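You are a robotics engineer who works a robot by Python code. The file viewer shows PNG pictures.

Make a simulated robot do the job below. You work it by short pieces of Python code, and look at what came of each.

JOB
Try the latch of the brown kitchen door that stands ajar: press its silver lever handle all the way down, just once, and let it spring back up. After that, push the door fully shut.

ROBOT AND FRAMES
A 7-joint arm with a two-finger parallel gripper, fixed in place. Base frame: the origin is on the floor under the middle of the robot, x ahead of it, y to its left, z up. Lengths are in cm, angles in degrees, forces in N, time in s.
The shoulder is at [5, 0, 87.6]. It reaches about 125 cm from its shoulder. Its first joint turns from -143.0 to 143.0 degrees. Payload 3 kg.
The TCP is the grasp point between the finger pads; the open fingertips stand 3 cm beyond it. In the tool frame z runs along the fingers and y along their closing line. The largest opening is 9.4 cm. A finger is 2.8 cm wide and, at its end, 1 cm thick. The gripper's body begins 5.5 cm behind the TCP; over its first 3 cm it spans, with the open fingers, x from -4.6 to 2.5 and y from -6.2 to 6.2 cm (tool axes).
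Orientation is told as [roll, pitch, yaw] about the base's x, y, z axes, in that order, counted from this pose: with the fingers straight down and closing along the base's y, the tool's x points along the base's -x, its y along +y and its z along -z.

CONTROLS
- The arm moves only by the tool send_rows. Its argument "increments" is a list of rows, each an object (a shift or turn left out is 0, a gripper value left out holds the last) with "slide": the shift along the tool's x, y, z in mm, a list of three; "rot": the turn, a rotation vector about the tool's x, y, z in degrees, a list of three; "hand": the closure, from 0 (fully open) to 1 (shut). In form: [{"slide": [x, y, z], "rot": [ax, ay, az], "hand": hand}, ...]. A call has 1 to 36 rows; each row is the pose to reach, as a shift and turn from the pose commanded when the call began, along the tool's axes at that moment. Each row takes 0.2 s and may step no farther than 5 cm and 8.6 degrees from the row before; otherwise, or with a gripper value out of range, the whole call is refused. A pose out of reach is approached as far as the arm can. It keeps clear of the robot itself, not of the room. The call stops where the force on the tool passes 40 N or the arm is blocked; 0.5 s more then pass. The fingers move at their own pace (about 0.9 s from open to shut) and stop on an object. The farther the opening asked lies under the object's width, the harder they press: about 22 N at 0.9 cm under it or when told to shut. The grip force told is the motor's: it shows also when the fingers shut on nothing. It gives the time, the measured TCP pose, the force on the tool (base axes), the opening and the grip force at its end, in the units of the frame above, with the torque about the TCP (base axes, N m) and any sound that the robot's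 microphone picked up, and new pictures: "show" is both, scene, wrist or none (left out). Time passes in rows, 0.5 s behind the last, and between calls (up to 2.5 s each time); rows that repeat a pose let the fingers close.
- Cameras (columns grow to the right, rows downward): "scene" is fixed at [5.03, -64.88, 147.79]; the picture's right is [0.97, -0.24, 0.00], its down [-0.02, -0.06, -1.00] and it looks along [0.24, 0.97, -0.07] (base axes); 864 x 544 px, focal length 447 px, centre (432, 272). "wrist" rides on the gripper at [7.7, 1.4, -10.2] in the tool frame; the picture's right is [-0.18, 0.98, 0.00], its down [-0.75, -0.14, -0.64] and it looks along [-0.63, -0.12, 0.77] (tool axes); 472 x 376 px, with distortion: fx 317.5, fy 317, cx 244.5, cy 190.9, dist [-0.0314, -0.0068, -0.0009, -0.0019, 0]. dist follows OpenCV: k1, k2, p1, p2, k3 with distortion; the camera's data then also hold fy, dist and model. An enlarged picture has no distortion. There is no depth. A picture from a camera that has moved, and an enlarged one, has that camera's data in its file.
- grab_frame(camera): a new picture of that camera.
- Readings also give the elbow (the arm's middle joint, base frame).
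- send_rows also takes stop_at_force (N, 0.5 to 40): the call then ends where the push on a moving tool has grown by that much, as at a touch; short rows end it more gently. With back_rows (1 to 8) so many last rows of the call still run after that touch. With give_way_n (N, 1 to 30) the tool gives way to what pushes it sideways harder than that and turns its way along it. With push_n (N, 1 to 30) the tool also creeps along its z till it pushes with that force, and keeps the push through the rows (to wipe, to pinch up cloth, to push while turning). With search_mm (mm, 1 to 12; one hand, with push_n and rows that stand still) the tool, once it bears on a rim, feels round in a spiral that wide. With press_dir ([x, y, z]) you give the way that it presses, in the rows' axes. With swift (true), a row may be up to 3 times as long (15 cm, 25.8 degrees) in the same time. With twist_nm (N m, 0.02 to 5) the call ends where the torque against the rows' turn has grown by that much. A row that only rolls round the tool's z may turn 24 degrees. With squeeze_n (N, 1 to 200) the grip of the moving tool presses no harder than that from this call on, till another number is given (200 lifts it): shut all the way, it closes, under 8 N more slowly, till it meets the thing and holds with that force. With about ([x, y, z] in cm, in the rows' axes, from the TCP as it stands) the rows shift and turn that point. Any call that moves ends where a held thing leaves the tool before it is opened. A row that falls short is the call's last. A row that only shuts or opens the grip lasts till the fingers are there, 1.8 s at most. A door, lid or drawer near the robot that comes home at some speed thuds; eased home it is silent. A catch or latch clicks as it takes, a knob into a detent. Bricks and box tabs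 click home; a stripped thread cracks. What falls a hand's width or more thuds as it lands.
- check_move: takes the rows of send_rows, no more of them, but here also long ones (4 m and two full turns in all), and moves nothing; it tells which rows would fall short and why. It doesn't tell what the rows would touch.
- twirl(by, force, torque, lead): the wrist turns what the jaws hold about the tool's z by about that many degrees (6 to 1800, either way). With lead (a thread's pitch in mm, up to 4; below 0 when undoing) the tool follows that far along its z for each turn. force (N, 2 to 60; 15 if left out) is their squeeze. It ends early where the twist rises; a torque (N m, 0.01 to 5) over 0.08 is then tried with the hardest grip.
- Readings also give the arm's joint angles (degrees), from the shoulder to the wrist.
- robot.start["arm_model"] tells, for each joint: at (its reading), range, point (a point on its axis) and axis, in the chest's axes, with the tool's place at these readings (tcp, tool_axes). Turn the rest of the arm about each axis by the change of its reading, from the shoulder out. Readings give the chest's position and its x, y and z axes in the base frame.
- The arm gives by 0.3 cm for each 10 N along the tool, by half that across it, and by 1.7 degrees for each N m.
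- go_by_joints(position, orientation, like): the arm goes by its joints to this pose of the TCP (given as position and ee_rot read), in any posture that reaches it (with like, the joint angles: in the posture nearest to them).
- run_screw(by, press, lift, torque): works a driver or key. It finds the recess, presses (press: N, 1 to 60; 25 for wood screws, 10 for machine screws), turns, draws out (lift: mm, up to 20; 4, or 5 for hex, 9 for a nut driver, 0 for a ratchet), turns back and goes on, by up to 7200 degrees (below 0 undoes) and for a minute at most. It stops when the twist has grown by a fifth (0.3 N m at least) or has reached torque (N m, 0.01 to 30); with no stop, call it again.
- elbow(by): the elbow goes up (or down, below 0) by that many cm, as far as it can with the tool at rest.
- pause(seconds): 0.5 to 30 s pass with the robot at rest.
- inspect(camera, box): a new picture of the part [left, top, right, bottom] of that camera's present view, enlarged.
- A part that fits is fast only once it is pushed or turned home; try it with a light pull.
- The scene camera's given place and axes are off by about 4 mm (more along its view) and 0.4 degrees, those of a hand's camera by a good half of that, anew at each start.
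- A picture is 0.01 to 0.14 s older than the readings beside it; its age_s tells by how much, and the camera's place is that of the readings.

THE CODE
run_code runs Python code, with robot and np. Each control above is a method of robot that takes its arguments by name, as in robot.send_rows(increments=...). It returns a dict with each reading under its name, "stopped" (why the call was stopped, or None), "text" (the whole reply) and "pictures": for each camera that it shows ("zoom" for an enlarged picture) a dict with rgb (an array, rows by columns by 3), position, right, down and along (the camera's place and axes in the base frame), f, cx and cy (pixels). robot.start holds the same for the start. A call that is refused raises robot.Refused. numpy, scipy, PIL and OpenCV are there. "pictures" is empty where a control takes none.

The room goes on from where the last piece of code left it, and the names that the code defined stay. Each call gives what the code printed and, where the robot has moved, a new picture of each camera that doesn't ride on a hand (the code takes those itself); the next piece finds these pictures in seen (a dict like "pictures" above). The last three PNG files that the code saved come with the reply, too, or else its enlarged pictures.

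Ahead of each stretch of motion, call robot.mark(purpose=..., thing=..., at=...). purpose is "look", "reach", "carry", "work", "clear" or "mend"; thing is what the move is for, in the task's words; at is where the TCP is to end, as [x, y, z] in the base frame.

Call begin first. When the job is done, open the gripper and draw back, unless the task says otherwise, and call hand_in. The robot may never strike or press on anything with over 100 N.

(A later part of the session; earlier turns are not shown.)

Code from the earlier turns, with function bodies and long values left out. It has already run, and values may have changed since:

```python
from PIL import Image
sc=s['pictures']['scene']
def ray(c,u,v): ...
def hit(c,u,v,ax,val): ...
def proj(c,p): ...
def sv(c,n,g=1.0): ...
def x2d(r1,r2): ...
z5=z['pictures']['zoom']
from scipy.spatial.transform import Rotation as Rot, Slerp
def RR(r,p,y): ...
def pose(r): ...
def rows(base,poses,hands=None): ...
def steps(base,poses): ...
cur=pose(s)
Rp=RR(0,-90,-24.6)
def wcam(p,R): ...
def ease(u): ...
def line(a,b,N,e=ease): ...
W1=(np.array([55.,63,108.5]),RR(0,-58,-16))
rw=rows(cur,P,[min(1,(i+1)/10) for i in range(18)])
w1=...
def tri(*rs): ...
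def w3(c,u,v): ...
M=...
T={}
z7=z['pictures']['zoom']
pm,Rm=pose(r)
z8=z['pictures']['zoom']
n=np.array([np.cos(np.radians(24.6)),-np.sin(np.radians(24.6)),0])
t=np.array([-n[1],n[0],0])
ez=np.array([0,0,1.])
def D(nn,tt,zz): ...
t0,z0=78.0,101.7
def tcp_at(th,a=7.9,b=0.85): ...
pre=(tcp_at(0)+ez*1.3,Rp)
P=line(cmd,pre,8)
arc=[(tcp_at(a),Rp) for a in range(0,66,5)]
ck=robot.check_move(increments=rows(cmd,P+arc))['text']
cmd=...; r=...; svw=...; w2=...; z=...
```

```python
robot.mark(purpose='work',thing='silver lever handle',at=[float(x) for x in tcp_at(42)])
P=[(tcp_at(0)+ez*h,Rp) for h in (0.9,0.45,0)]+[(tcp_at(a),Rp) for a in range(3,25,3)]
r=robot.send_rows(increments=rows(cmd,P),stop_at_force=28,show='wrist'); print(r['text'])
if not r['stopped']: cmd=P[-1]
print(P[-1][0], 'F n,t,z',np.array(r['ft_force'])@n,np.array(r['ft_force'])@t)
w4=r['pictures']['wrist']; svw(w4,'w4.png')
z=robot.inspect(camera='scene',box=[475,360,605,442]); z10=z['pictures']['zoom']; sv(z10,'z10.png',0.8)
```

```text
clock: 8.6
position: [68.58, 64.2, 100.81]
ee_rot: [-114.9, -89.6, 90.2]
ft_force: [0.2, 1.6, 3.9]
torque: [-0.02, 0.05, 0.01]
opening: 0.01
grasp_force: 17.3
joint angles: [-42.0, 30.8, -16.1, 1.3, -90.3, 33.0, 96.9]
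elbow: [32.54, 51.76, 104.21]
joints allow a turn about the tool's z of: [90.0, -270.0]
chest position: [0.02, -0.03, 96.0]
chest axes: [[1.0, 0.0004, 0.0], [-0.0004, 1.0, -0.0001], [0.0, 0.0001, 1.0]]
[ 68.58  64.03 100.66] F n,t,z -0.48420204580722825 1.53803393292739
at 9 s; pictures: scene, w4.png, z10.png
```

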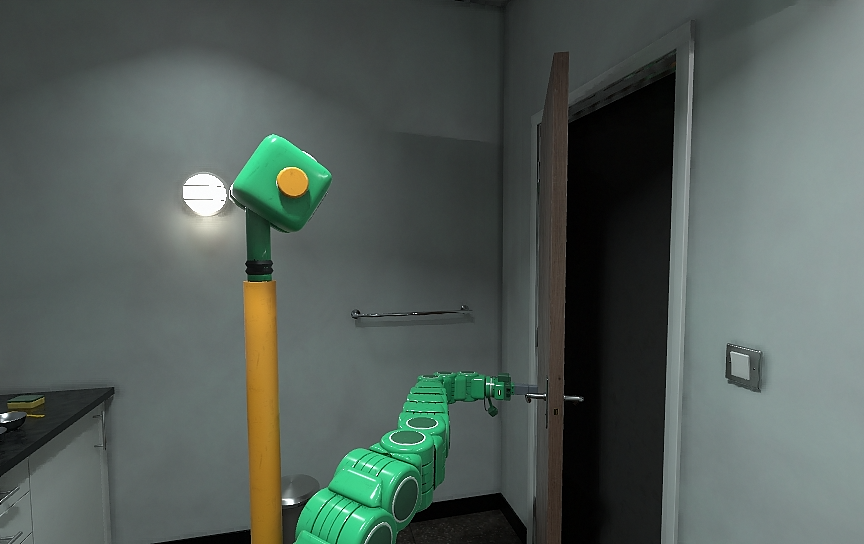

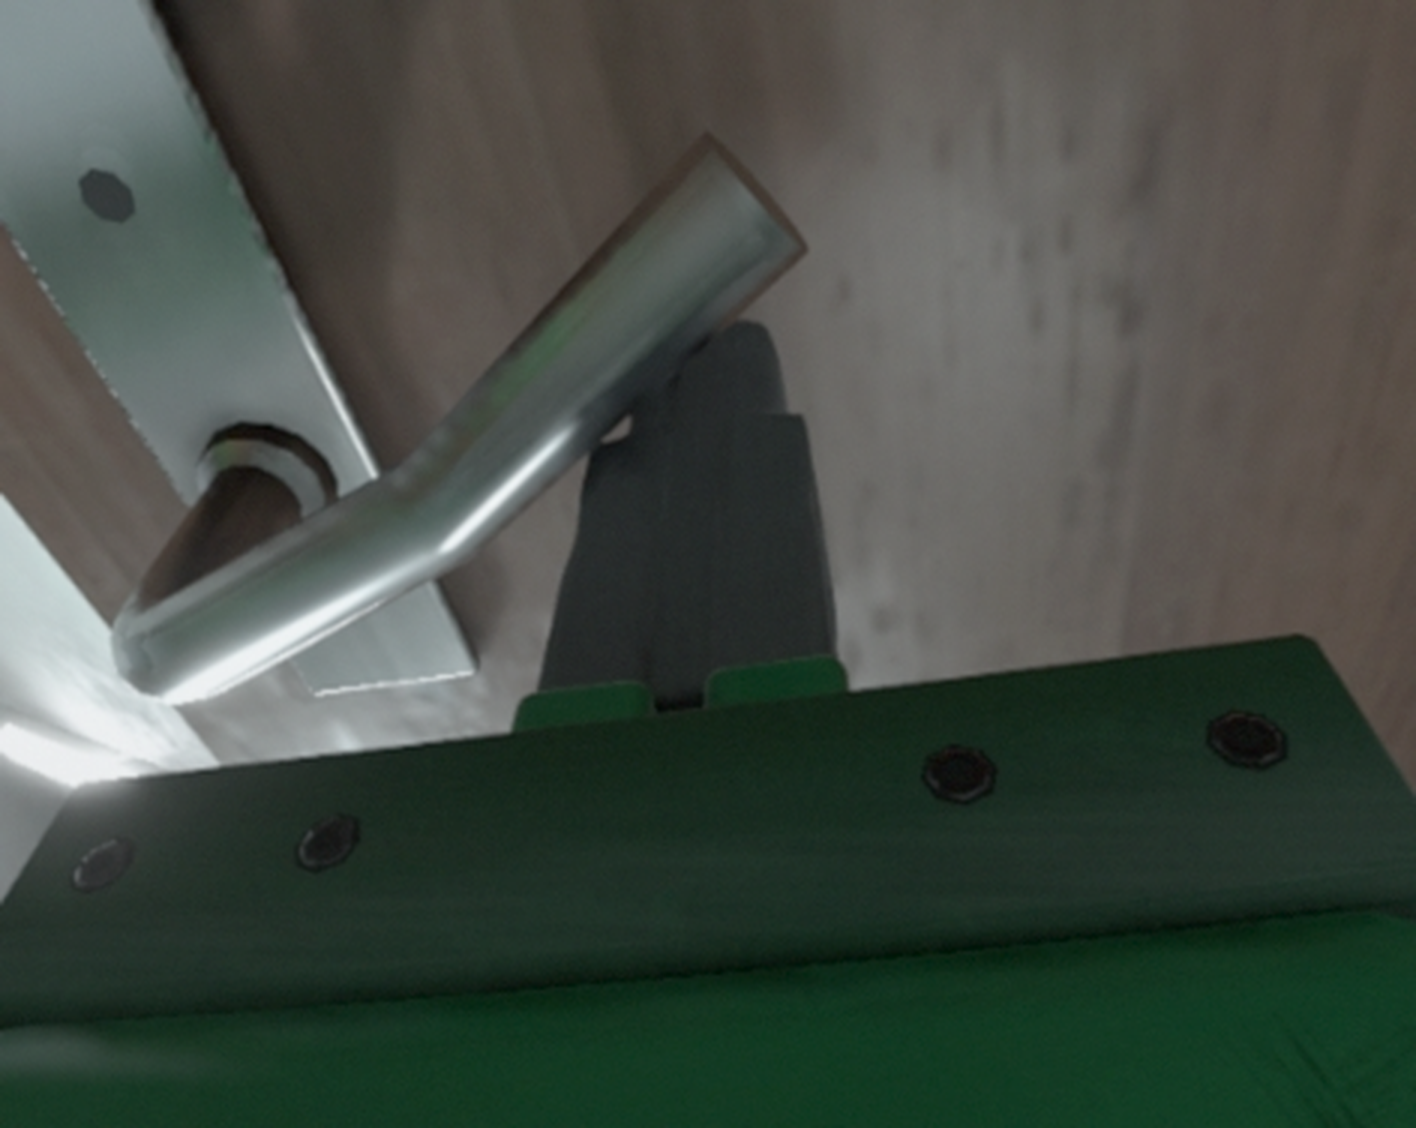

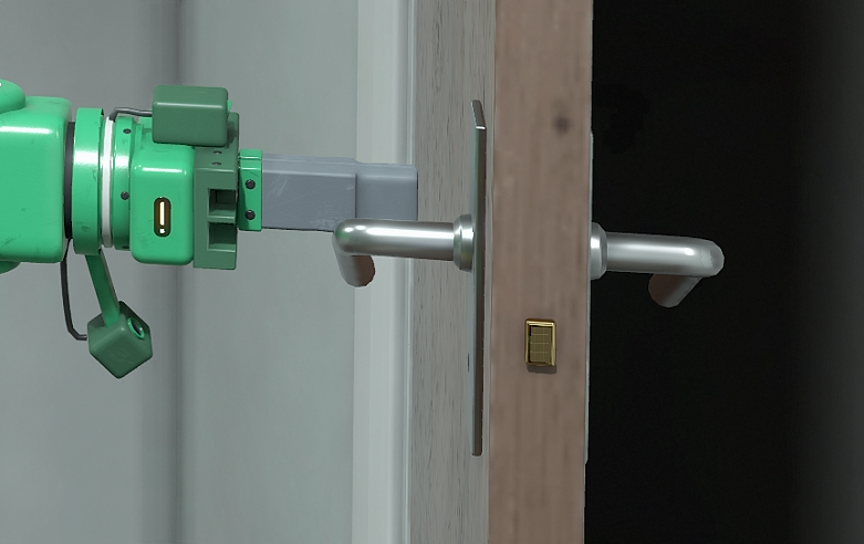

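```python
angs=np.arange(25.5,66,1.5)
P=[(tcp_at(a),Rp) for a in angs]
r=robot.send_rows(increments=rows(cmd,P),stop_at_force=9,show='wrist'); print(r['text'])
pm,Rm=pose(r)
aa=np.arange(0,70,0.1); th=aa[np.argmin([np.linalg.norm(tcp_at(a)-pm) for a in aa])]; print('angle',th,'F n,t',np.array(r['ft_force'])@n,np.array(r['ft_force'])@t)
w5=r['pictures']['wrist']; svw(w5,'w5.png')
z=robot.inspect(camera='scene',box=[475,360,605,442]); z11=z['pictures']['zoom']; sv(z11,'z11.png',0.8)
```

```text
clock: 11.7
position: [68.29, 63.36, 98.97]
ee_rot: [-116.3, -89.9, 91.7]
ft_force: [2.4, 2.5, 5.3]
torque: [-0.04, 0.01, 0.03]
opening: 0.01
grasp_force: 17.9
joint angles: [-37.9, 30.6, -19.0, 2.2, -89.3, 33.5, 100.4]
elbow: [32.81, 50.38, 103.67]
joints allow a turn about the tool's z of: [90.0, -280.0]
chest position: [0.02, -0.03, 96.0]
chest axes: [[1.0, 0.0004, 0.0], [-0.0004, 1.0, -0.0001], [0.0, 0.0001, 1.0]]
stopped in row 13: the force on the tool changed by as much as was asked; the commanded pose now lies on the row's line, as far along as the tool got
angle 37.300000000000004 F n,t 1.1414646810619615 3.272164174042634
at 12 s; pictures: scene, w5.png, z11.png
```

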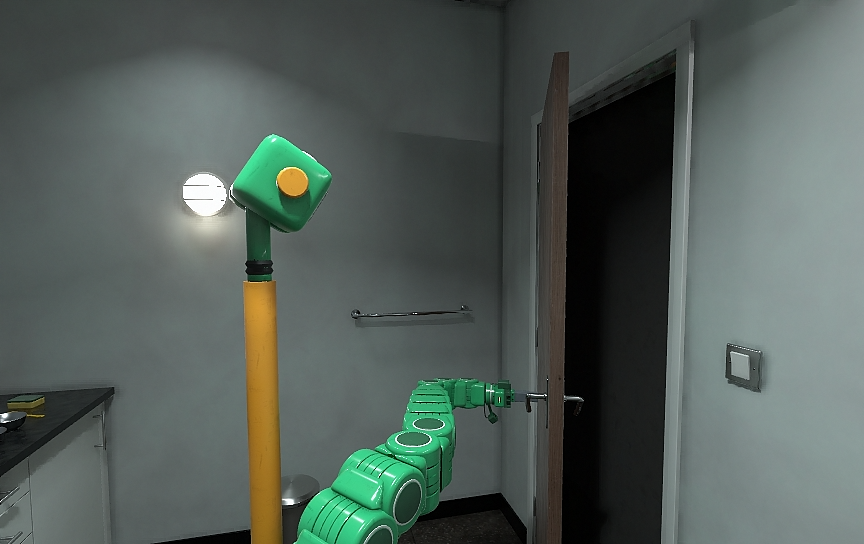

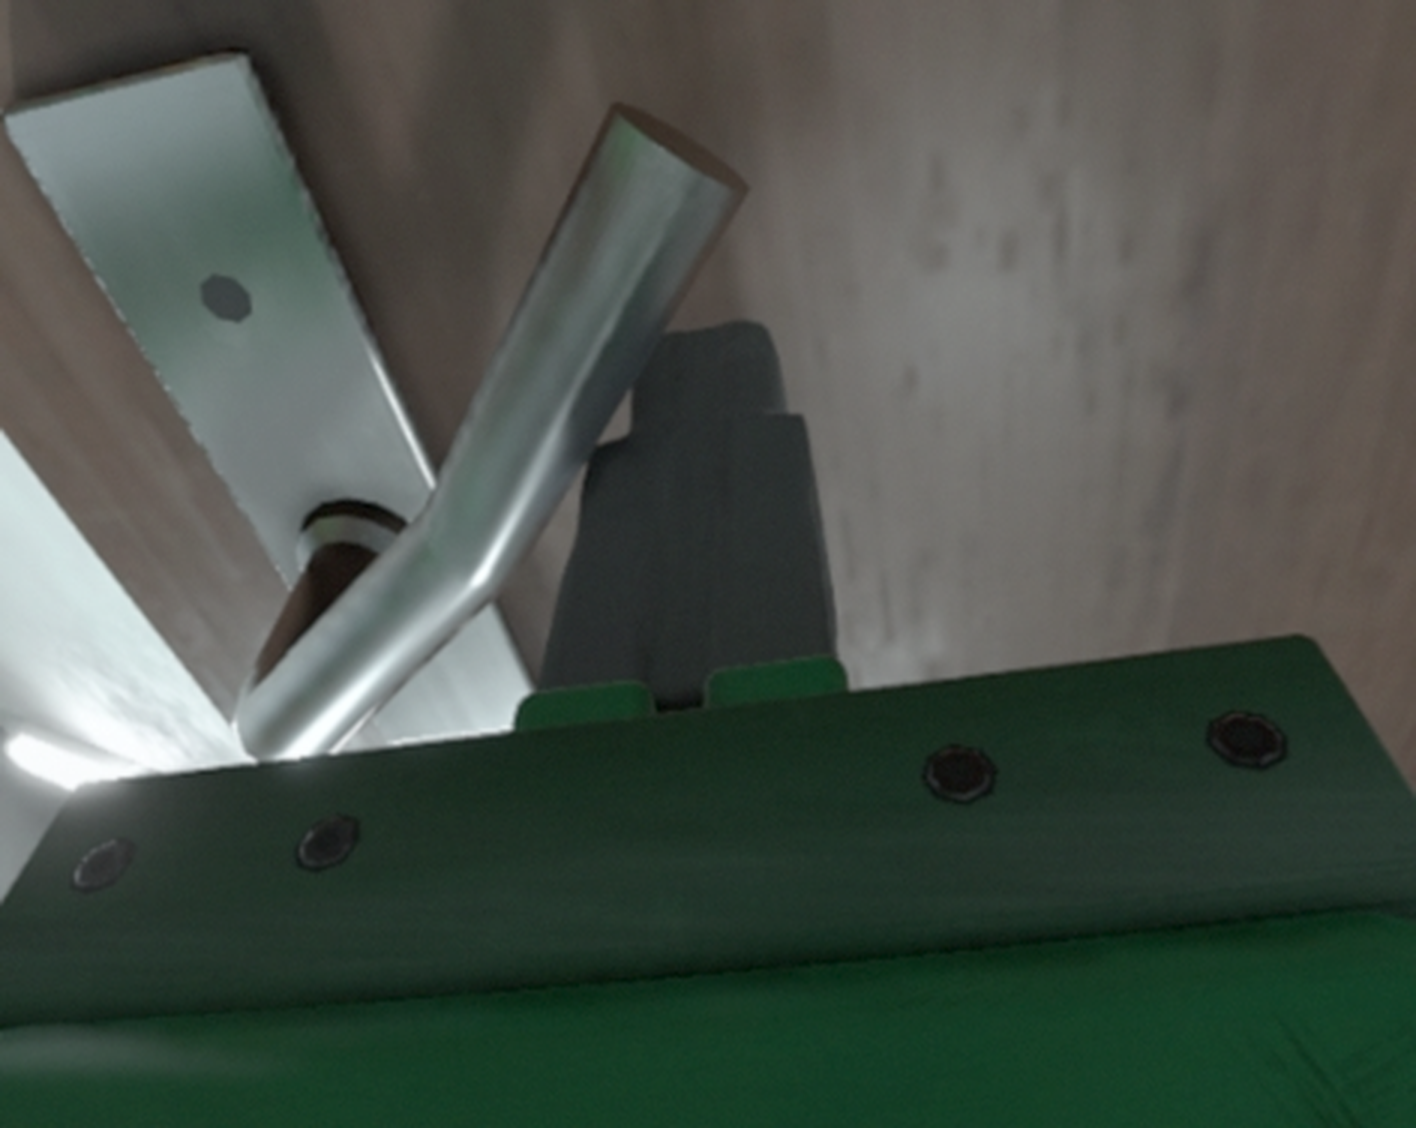

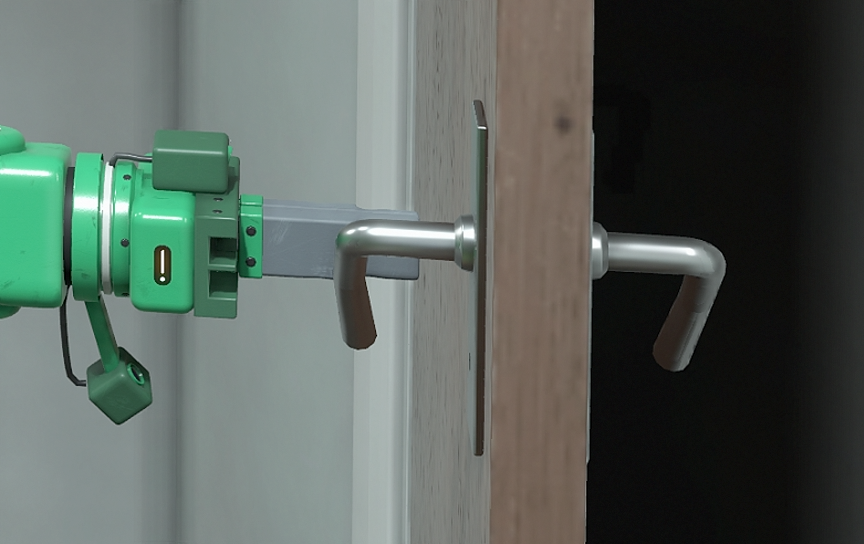

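```python
p,e=tri(w3(w5,680,148),ray(z11,359,335)); print('tip',p,e,p@n,p@t)
print('angle',np.degrees(np.arctan2(101.8-p[2],p@t-78))-np.degrees(np.arctan2(101.8-T['tip'][2],T['tip']@t-78)))
p,e=tri(w3(w1,559,86),w3(w4,106,195),w3(w5,226,298)); print('key',p,e,p@n,p@t)
p,e=tri(w3(w1,560,482),w3(w2,210,551),w3(w4,317,694)); print('plate corner',p,e,p@n,p@t)
zz=robot.inspect(camera='scene',box=[510,300,574,360])['pictures']['zoom']; sv(zz,'h.png',0.7); zh=zz
zz=robot.inspect(camera='scene',box=[620,370,730,470])['pictures']['zoom']; sv(zz,'j.png',0.7); zj=zz
```

```text
tip [68.97 63.39 94.16] [0.04, 0.04] 36.32533908204069 86.3454622622141
angle 40.280079674042625
key [69.21 53.97 96.18] [0.0, 0.06, 0.06] 40.46333663366413 77.88247663401847
plate corner [ 68.44  52.04 107.72] [0.02, 0.04, 0.02] 40.56731591867425 75.80633772058816
at 12 s; pictures: h.png, j.png
```

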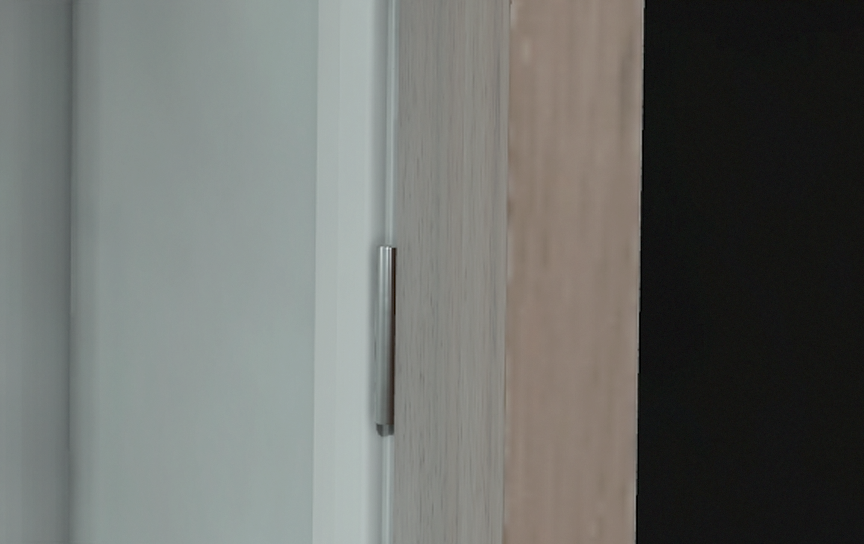

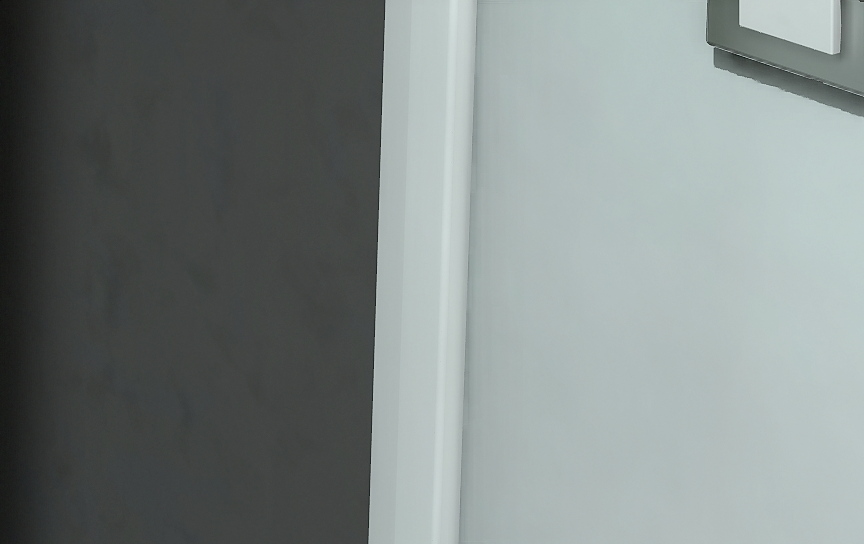

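```python
cmd=(tcp_at(th),Rp)
S=D(37.0,84.5,110)
path=[tcp_at(a) for a in (35,29,20,9)]+[tcp_at(0)+ez*0.4,D(35.7,86.8,106.2),D(36.0,86.0,107.9),D(36.5,85.1,109.2),D(36.85,84.65,109.8),S]
P=[(p,Rp) for p in path]
H=np.array([98.9,117.2,0]); print(H@n,H@t)
tip0=D(41.0,84.5,110)
def push_pose(d):  # d: degrees the door has been turned toward shut
    tip=H+Rot.from_euler('z',d,degrees=True).apply(tip0-H)
    u=np.clip(d/22,0,1)
    R=RR(0,-90+8*u,-24.6+32.6*u)
    return tip-3*R[:,2],R
print(push_pose(24.6)[0],push_pose(27)[0])
print(robot.check_move(increments=rows(cmd,P+[push_pose(d) for d in (0,3,6,9,12,15,18,21,23,24.6,26,27)]))['text'])
robot.mark(purpose='clear',thing='silver lever handle',at=[float(x) for x in S])
r=robot.send_rows(increments=rows(cmd,P),show='wrist'); print(r['text']); cmd=P[-1]; print(S)
w6=r['pictures']['wrist']; svw(w6,'w6.png')
z=robot.inspect(camera='scene',box=[475,360,605,442]); z12=z['pictures']['zoom']; sv(z12,'z12.png',0.8)
```

```text
41.13534233183606 147.73264233487012
[ 95.82  53.55 110.42] [ 98.47  53.6  110.42]
every row is in reach
clock: 14.1
position: [68.83, 61.45, 109.95]
ee_rot: [-110.4, -89.9, 85.7]
ft_force: [0.7, 0.3, -0.1]
torque: [0.02, -0.01, 0.02]
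opening: 0.01
grasp_force: 17.8
joint angles: [-35.1, 26.3, -20.2, 3.8, -81.8, 32.9, 96.7]
elbow: [32.38, 48.63, 112.96]
joints allow a turn about the tool's z of: [110.0, -270.0]
chest position: [0.03, -0.03, 96.0]
chest axes: [[1.0, 0.0004, -0.0001], [-0.0004, 1.0, -0.0001], [0.0001, 0.0001, 1.0]]
heard: thud
[ 68.82  61.43 110.  ]
at 14 s; pictures: scene, w6.png, z12.png
```

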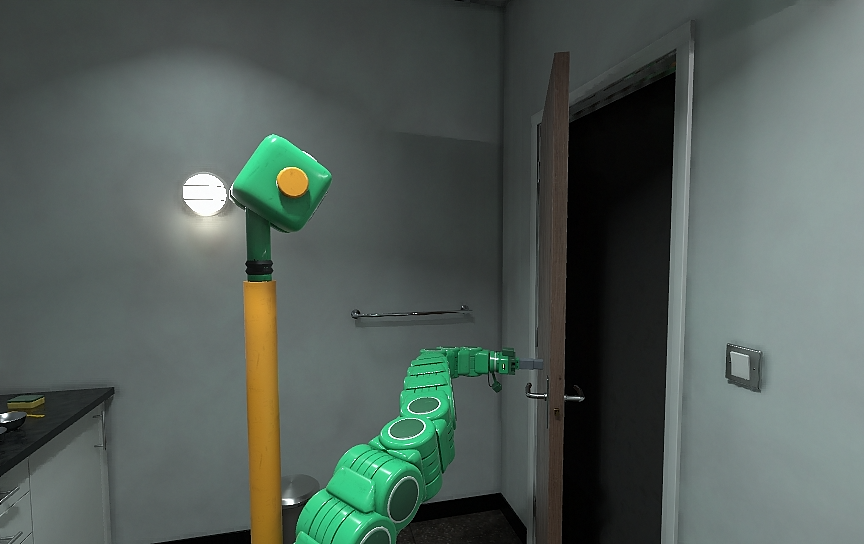

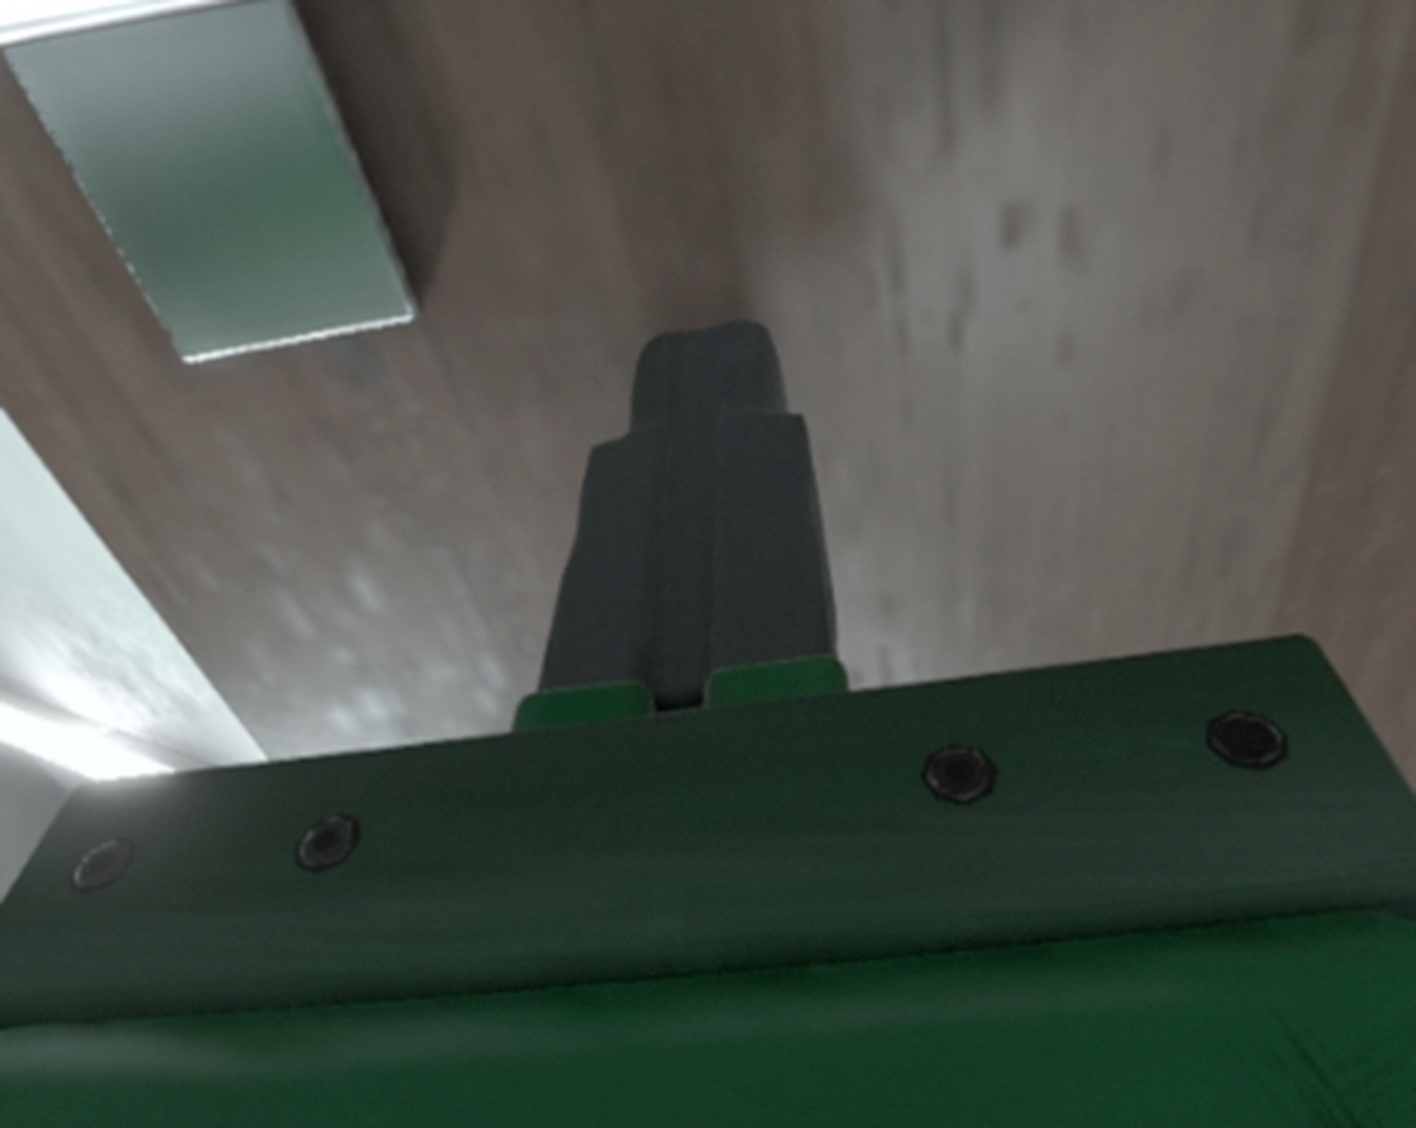

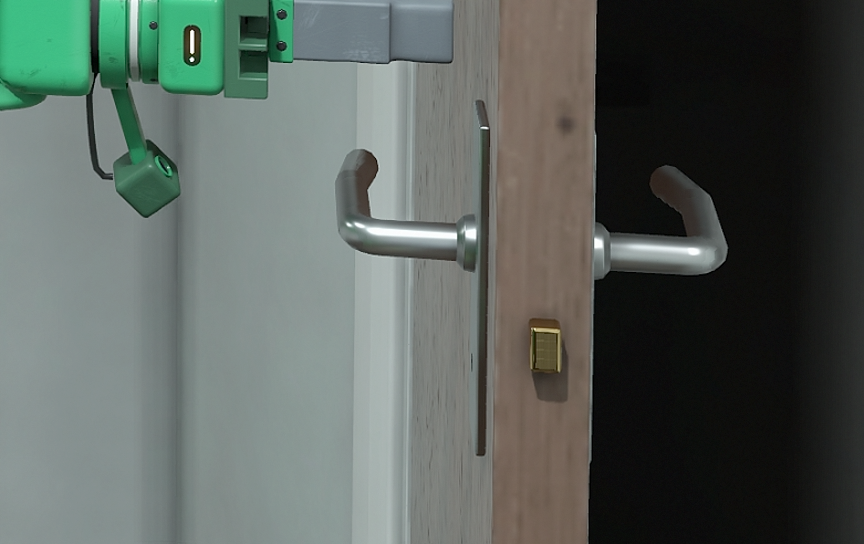

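```python
inc=[0.3,0.4,0.4,0.45,0.55,0.7,0.85]+[1.0]*14+[0.9,0.8,0.7,0.6,0.5,0.45,0.4,0.3]
ds=-0.9+np.cumsum(inc); print(len(ds),ds[-1])
P=[push_pose(d) for d in ds]; print(steps(cmd,P))
robot.mark(purpose='work',thing='brown kitchen door',at=[float(x) for x in push_pose(25)[0]])
r=robot.send_rows(increments=rows(cmd,P),show='wrist'); print(r['text']); print(P[-1][0])
if not r['stopped']: cmd=P[-1]
w7=r['pictures']['wrist']; svw(w7,'w7.png')
z=robot.inspect(camera='scene',box=[560,340,720,440]); z13=z['pictures']['zoom']; sv(z13,'z13.png',0.7)
```

```text
29 21.4
(np.float64(1.118979547656183), np.float64(1.52578149101427))
clock: 20.2
position: [92.29, 53.61, 110.24]
ee_rot: [1.5, -81.9, 5.5]
ft_force: [0.5, -0.3, -0.1]
torque: [-0.03, 0.04, 0.04]
opening: 0.01
grasp_force: 17.4
joint angles: [-19.5, 22.8, -14.6, 7.9, -82.6, 12.5, 100.3]
elbow: [48.06, 33.84, 119.35]
joints allow a turn about the tool's z of: [130.0, -280.0]
chest position: [0.03, -0.03, 96.0]
chest axes: [[1.0, 0.0004, -0.0001], [-0.0004, 1.0, -0.0001], [0.0001, 0.0001, 1.0]]
[ 92.29  53.71 110.41]
at 20 s; pictures: scene, w7.png, z13.png
```

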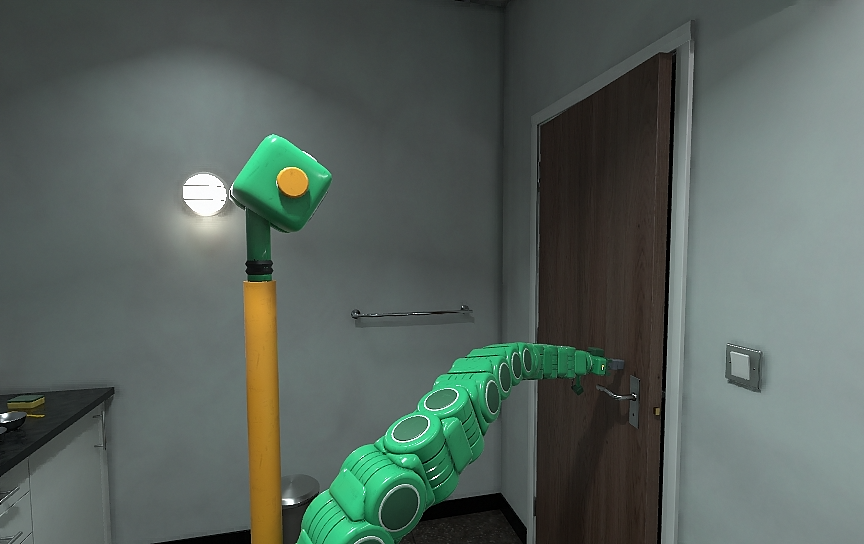

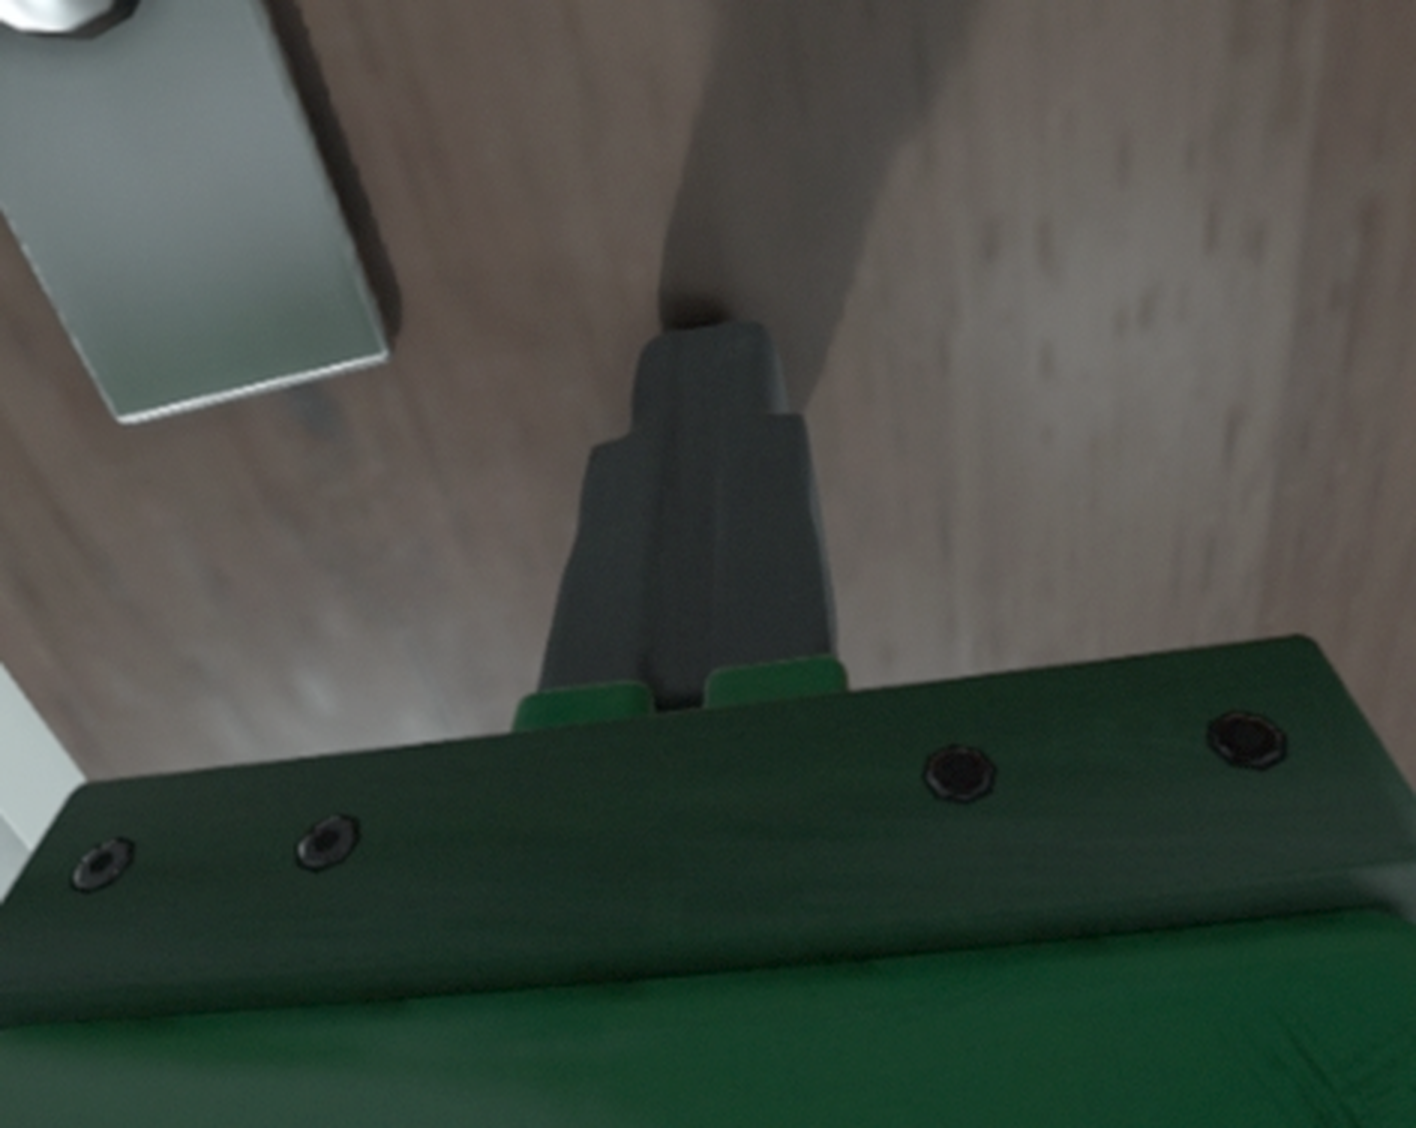

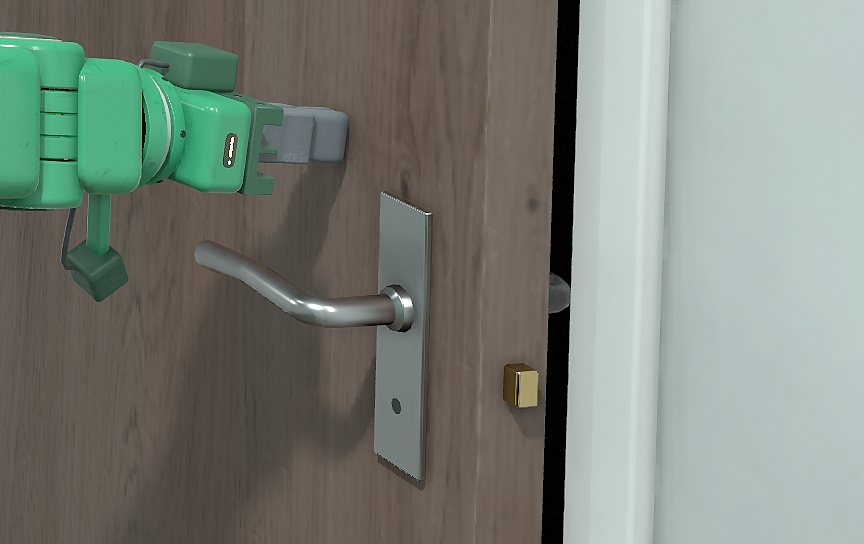

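```python
ds=np.concatenate([[21.7,22.05,22.4,22.75,23.1,23.4],np.arange(23.65,27.6,0.2)])
P=[push_pose(d) for d in ds]; print(len(P))
rw=rows(cmd,P); print(robot.check_move(increments=rw)['text'])
r=robot.send_rows(increments=rw,stop_at_force=24,show='wrist'); print(r['text'])
w8=r['pictures']['wrist']; svw(w8,'w8.png')
z=robot.inspect(camera='scene',box=[560,340,720,440]); z14=z['pictures']['zoom']; sv(z14,'z14.png',0.7)
z=robot.inspect(camera='scene',box=[510,10,720,142]); z15=z['pictures']['zoom']; sv(z15,'z15.png',0.7)
```

```text
26
every row is in reach
clock: 23.5
position: [95.23, 53.47, 110.3]
ee_rot: [2.5, -82.4, 5.0]
ft_force: [-3.7, -2.3, 1.4]
torque: [0.03, -0.09, -0.11]
opening: 0.01
grasp_force: 17.9
joint angles: [-22.6, 24.5, -11.0, 5.7, -81.4, 11.8, 92.8]
elbow: [50.59, 34.06, 117.45]
joints allow a turn about the tool's z of: [140.0, -270.0]
chest position: [0.02, -0.03, 96.0]
chest axes: [[1.0, 0.0004, 0.0], [-0.0004, 1.0, -0.0001], [0.0, 0.0001, 1.0]]
stopped in row 14: the force on the tool changed by as much as was asked; the commanded pose now lies on the row's line, as far along as the tool got
at 23 s; pictures: scene, w8.png, z14.png, z15.png
```

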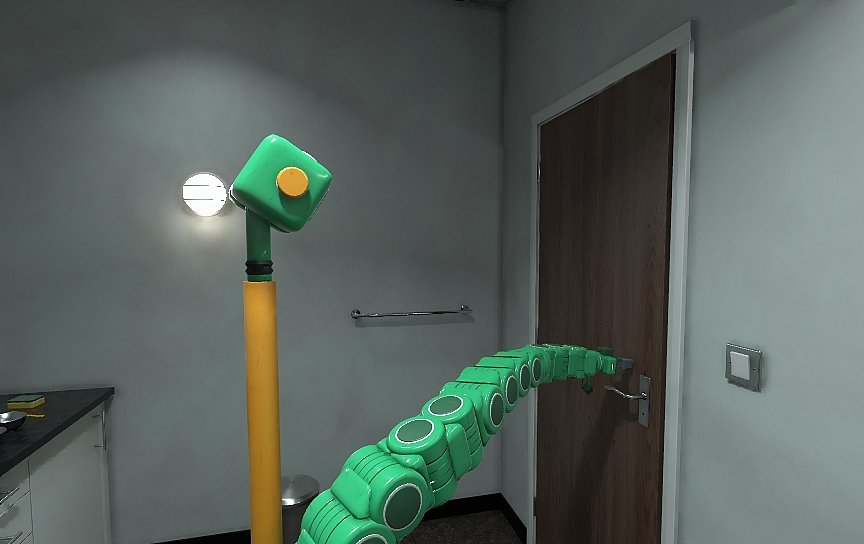

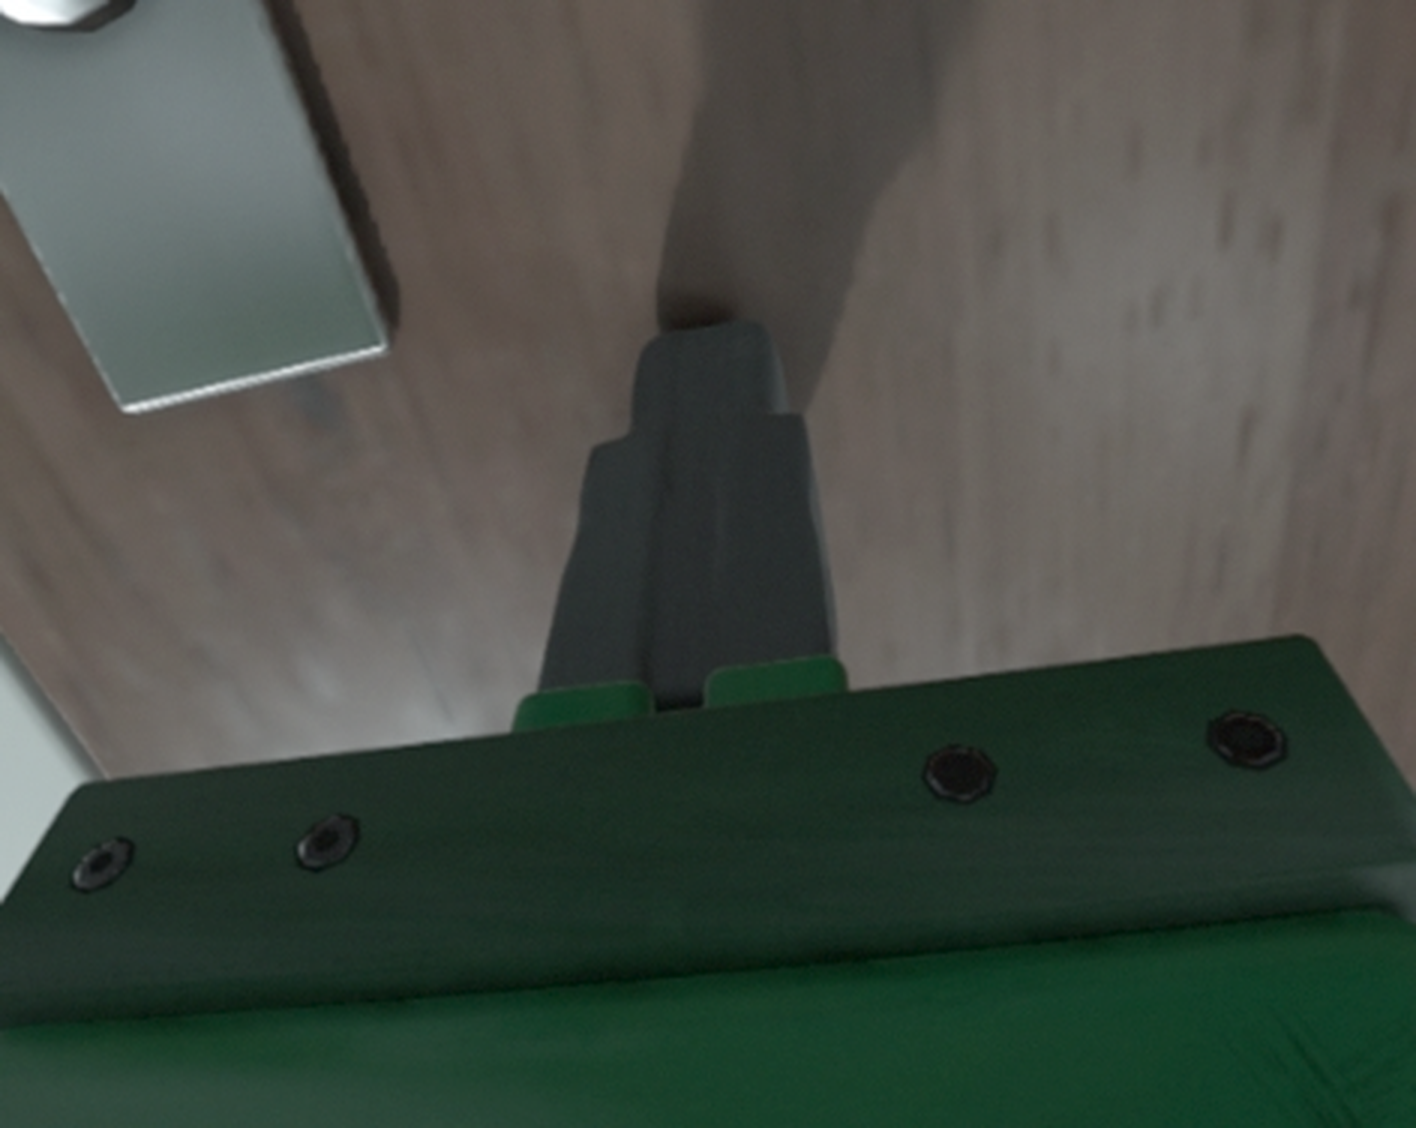

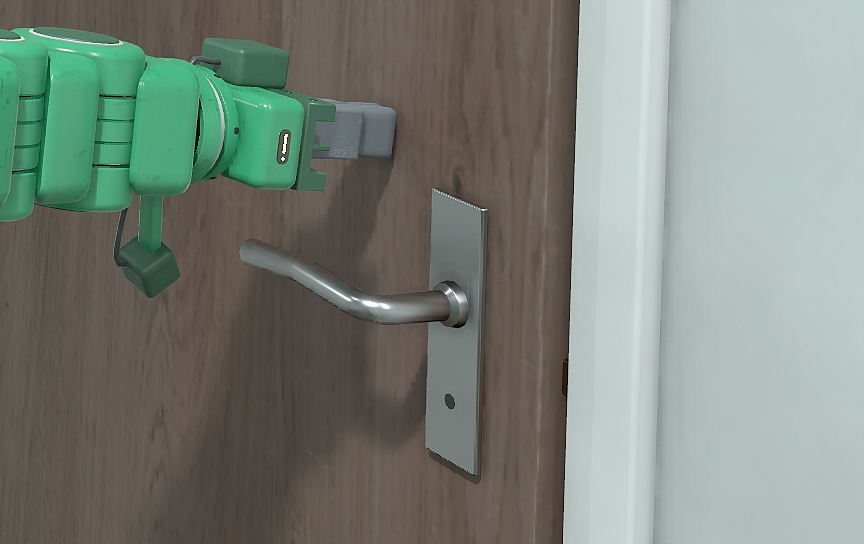

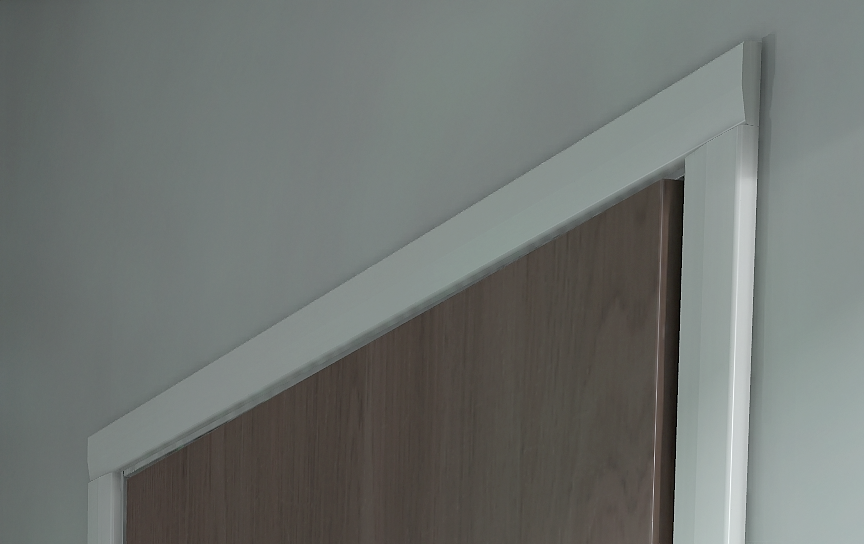

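```python
for nm,(a,b) in {'door top':((127,477),(664,179)),'casing low':((124,468),(686,156)),'casing top':((88,437),(743,42))}.items():
    A=hit(z15,*a,2,199);B=hit(z15,*b,2,199); print(nm,A,B,np.degrees(np.arctan2(A[0]-B[0],A[1]-B[1])))
z=robot.inspect(camera='scene',box=[630,385,690,425]); z16=z['pictures']['zoom']; sv(z16,'z16.png',0.55)
z=robot.inspect(camera='scene',box=[640,30,710,75]); z17=z['pictures']['zoom']; sv(z17,'z17.png',0.55)
```

```text
door top [ 99.85 117.92 199.  ] [ 98.21  40.65 199.  ] 1.214469133806323
casing low [ 97.82 114.7  199.  ] [ 96.93  37.38 199.  ] 0.6585025331406166
casing top [ 88.9  105.06 199.  ] [ 88.69  24.28 199.  ] 0.14883481869123014
at 23 s; pictures: z16.png, z17.png
```

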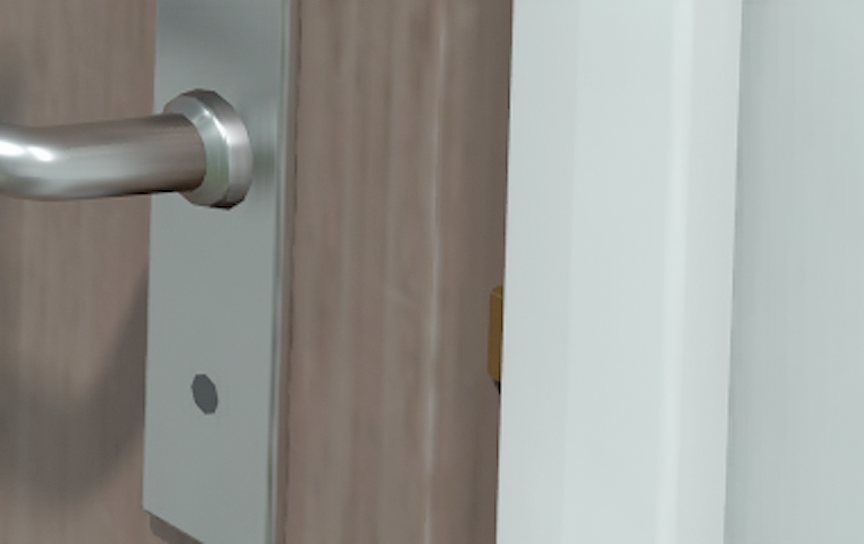

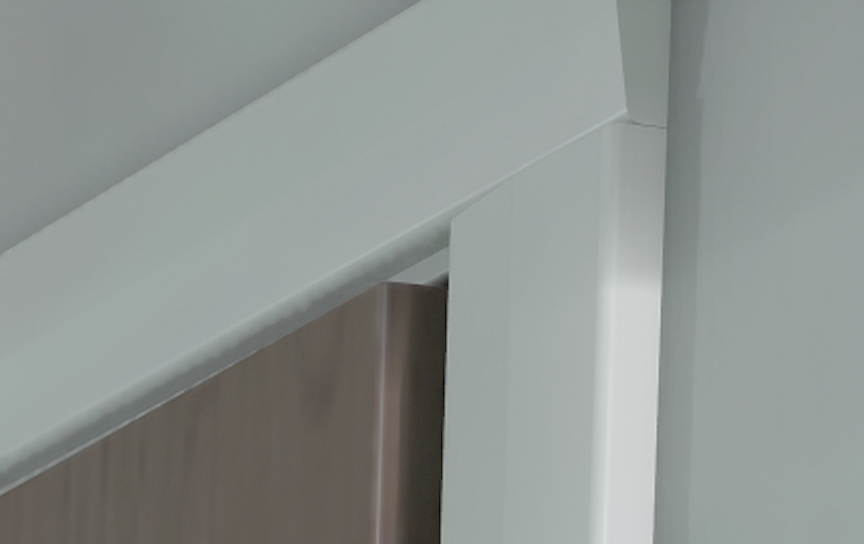

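```python
pm,Rm=pose(r)
dd=np.arange(22,28,0.01); d0=dd[np.argmin([abs(push_pose(d)[0][0]-pm[0]) for d in dd])]; print(d0)
cmd=push_pose(d0)
ds=d0+np.cumsum([0.25,0.25,0.2]+[0.15]*16)
P=[push_pose(d) for d in ds]
robot.mark(purpose='work',thing='brown kitchen door',at=[96.7,53.5,110.4])
r=robot.send_rows(increments=rows(cmd,P),stop_at_force=35,show='wrist'); print(r['text'])
z=robot.inspect(camera='scene',box=[630,385,690,425]); z18=z['pictures']['zoom']; sv(z18,'z18.png',0.55)
z=robot.inspect(camera='scene',box=[640,30,710,75]); z19=z['pictures']['zoom']; sv(z19,'z19.png',0.55)
z=robot.inspect(camera='scene',box=[510,10,720,142]); z20=z['pictures']['zoom']; sv(z20,'z20.png',0.7)
```

```text
24.060000000000322
clock: 25.9
position: [95.75, 53.56, 110.26]
ee_rot: [-0.4, -82.8, 7.1]
ft_force: [-3.1, -2.0, 0.4]
torque: [0.02, -0.12, -0.11]
opening: 0.06
grasp_force: 0.9
joint angles: [-23.5, 25.1, -10.5, 5.0, -81.2, 12.2, 90.9]
elbow: [51.01, 33.66, 116.53]
joints allow a turn about the tool's z of: [130.0, -270.0]
chest position: [0.02, -0.03, 96.0]
chest axes: [[1.0, 0.0004, 0.0], [-0.0004, 1.0, -0.0001], [0.0, 0.0001, 1.0]]
stops so far: 1, the hardest at 40 N
stopped in row 9: the force on the tool passed its limit at 40 N (the readings are from after the stop); the commanded pose is now the measured one
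at 26 s; hardest force stop 40 N; pictures: scene, z18.png, z19.png, z20.png
```

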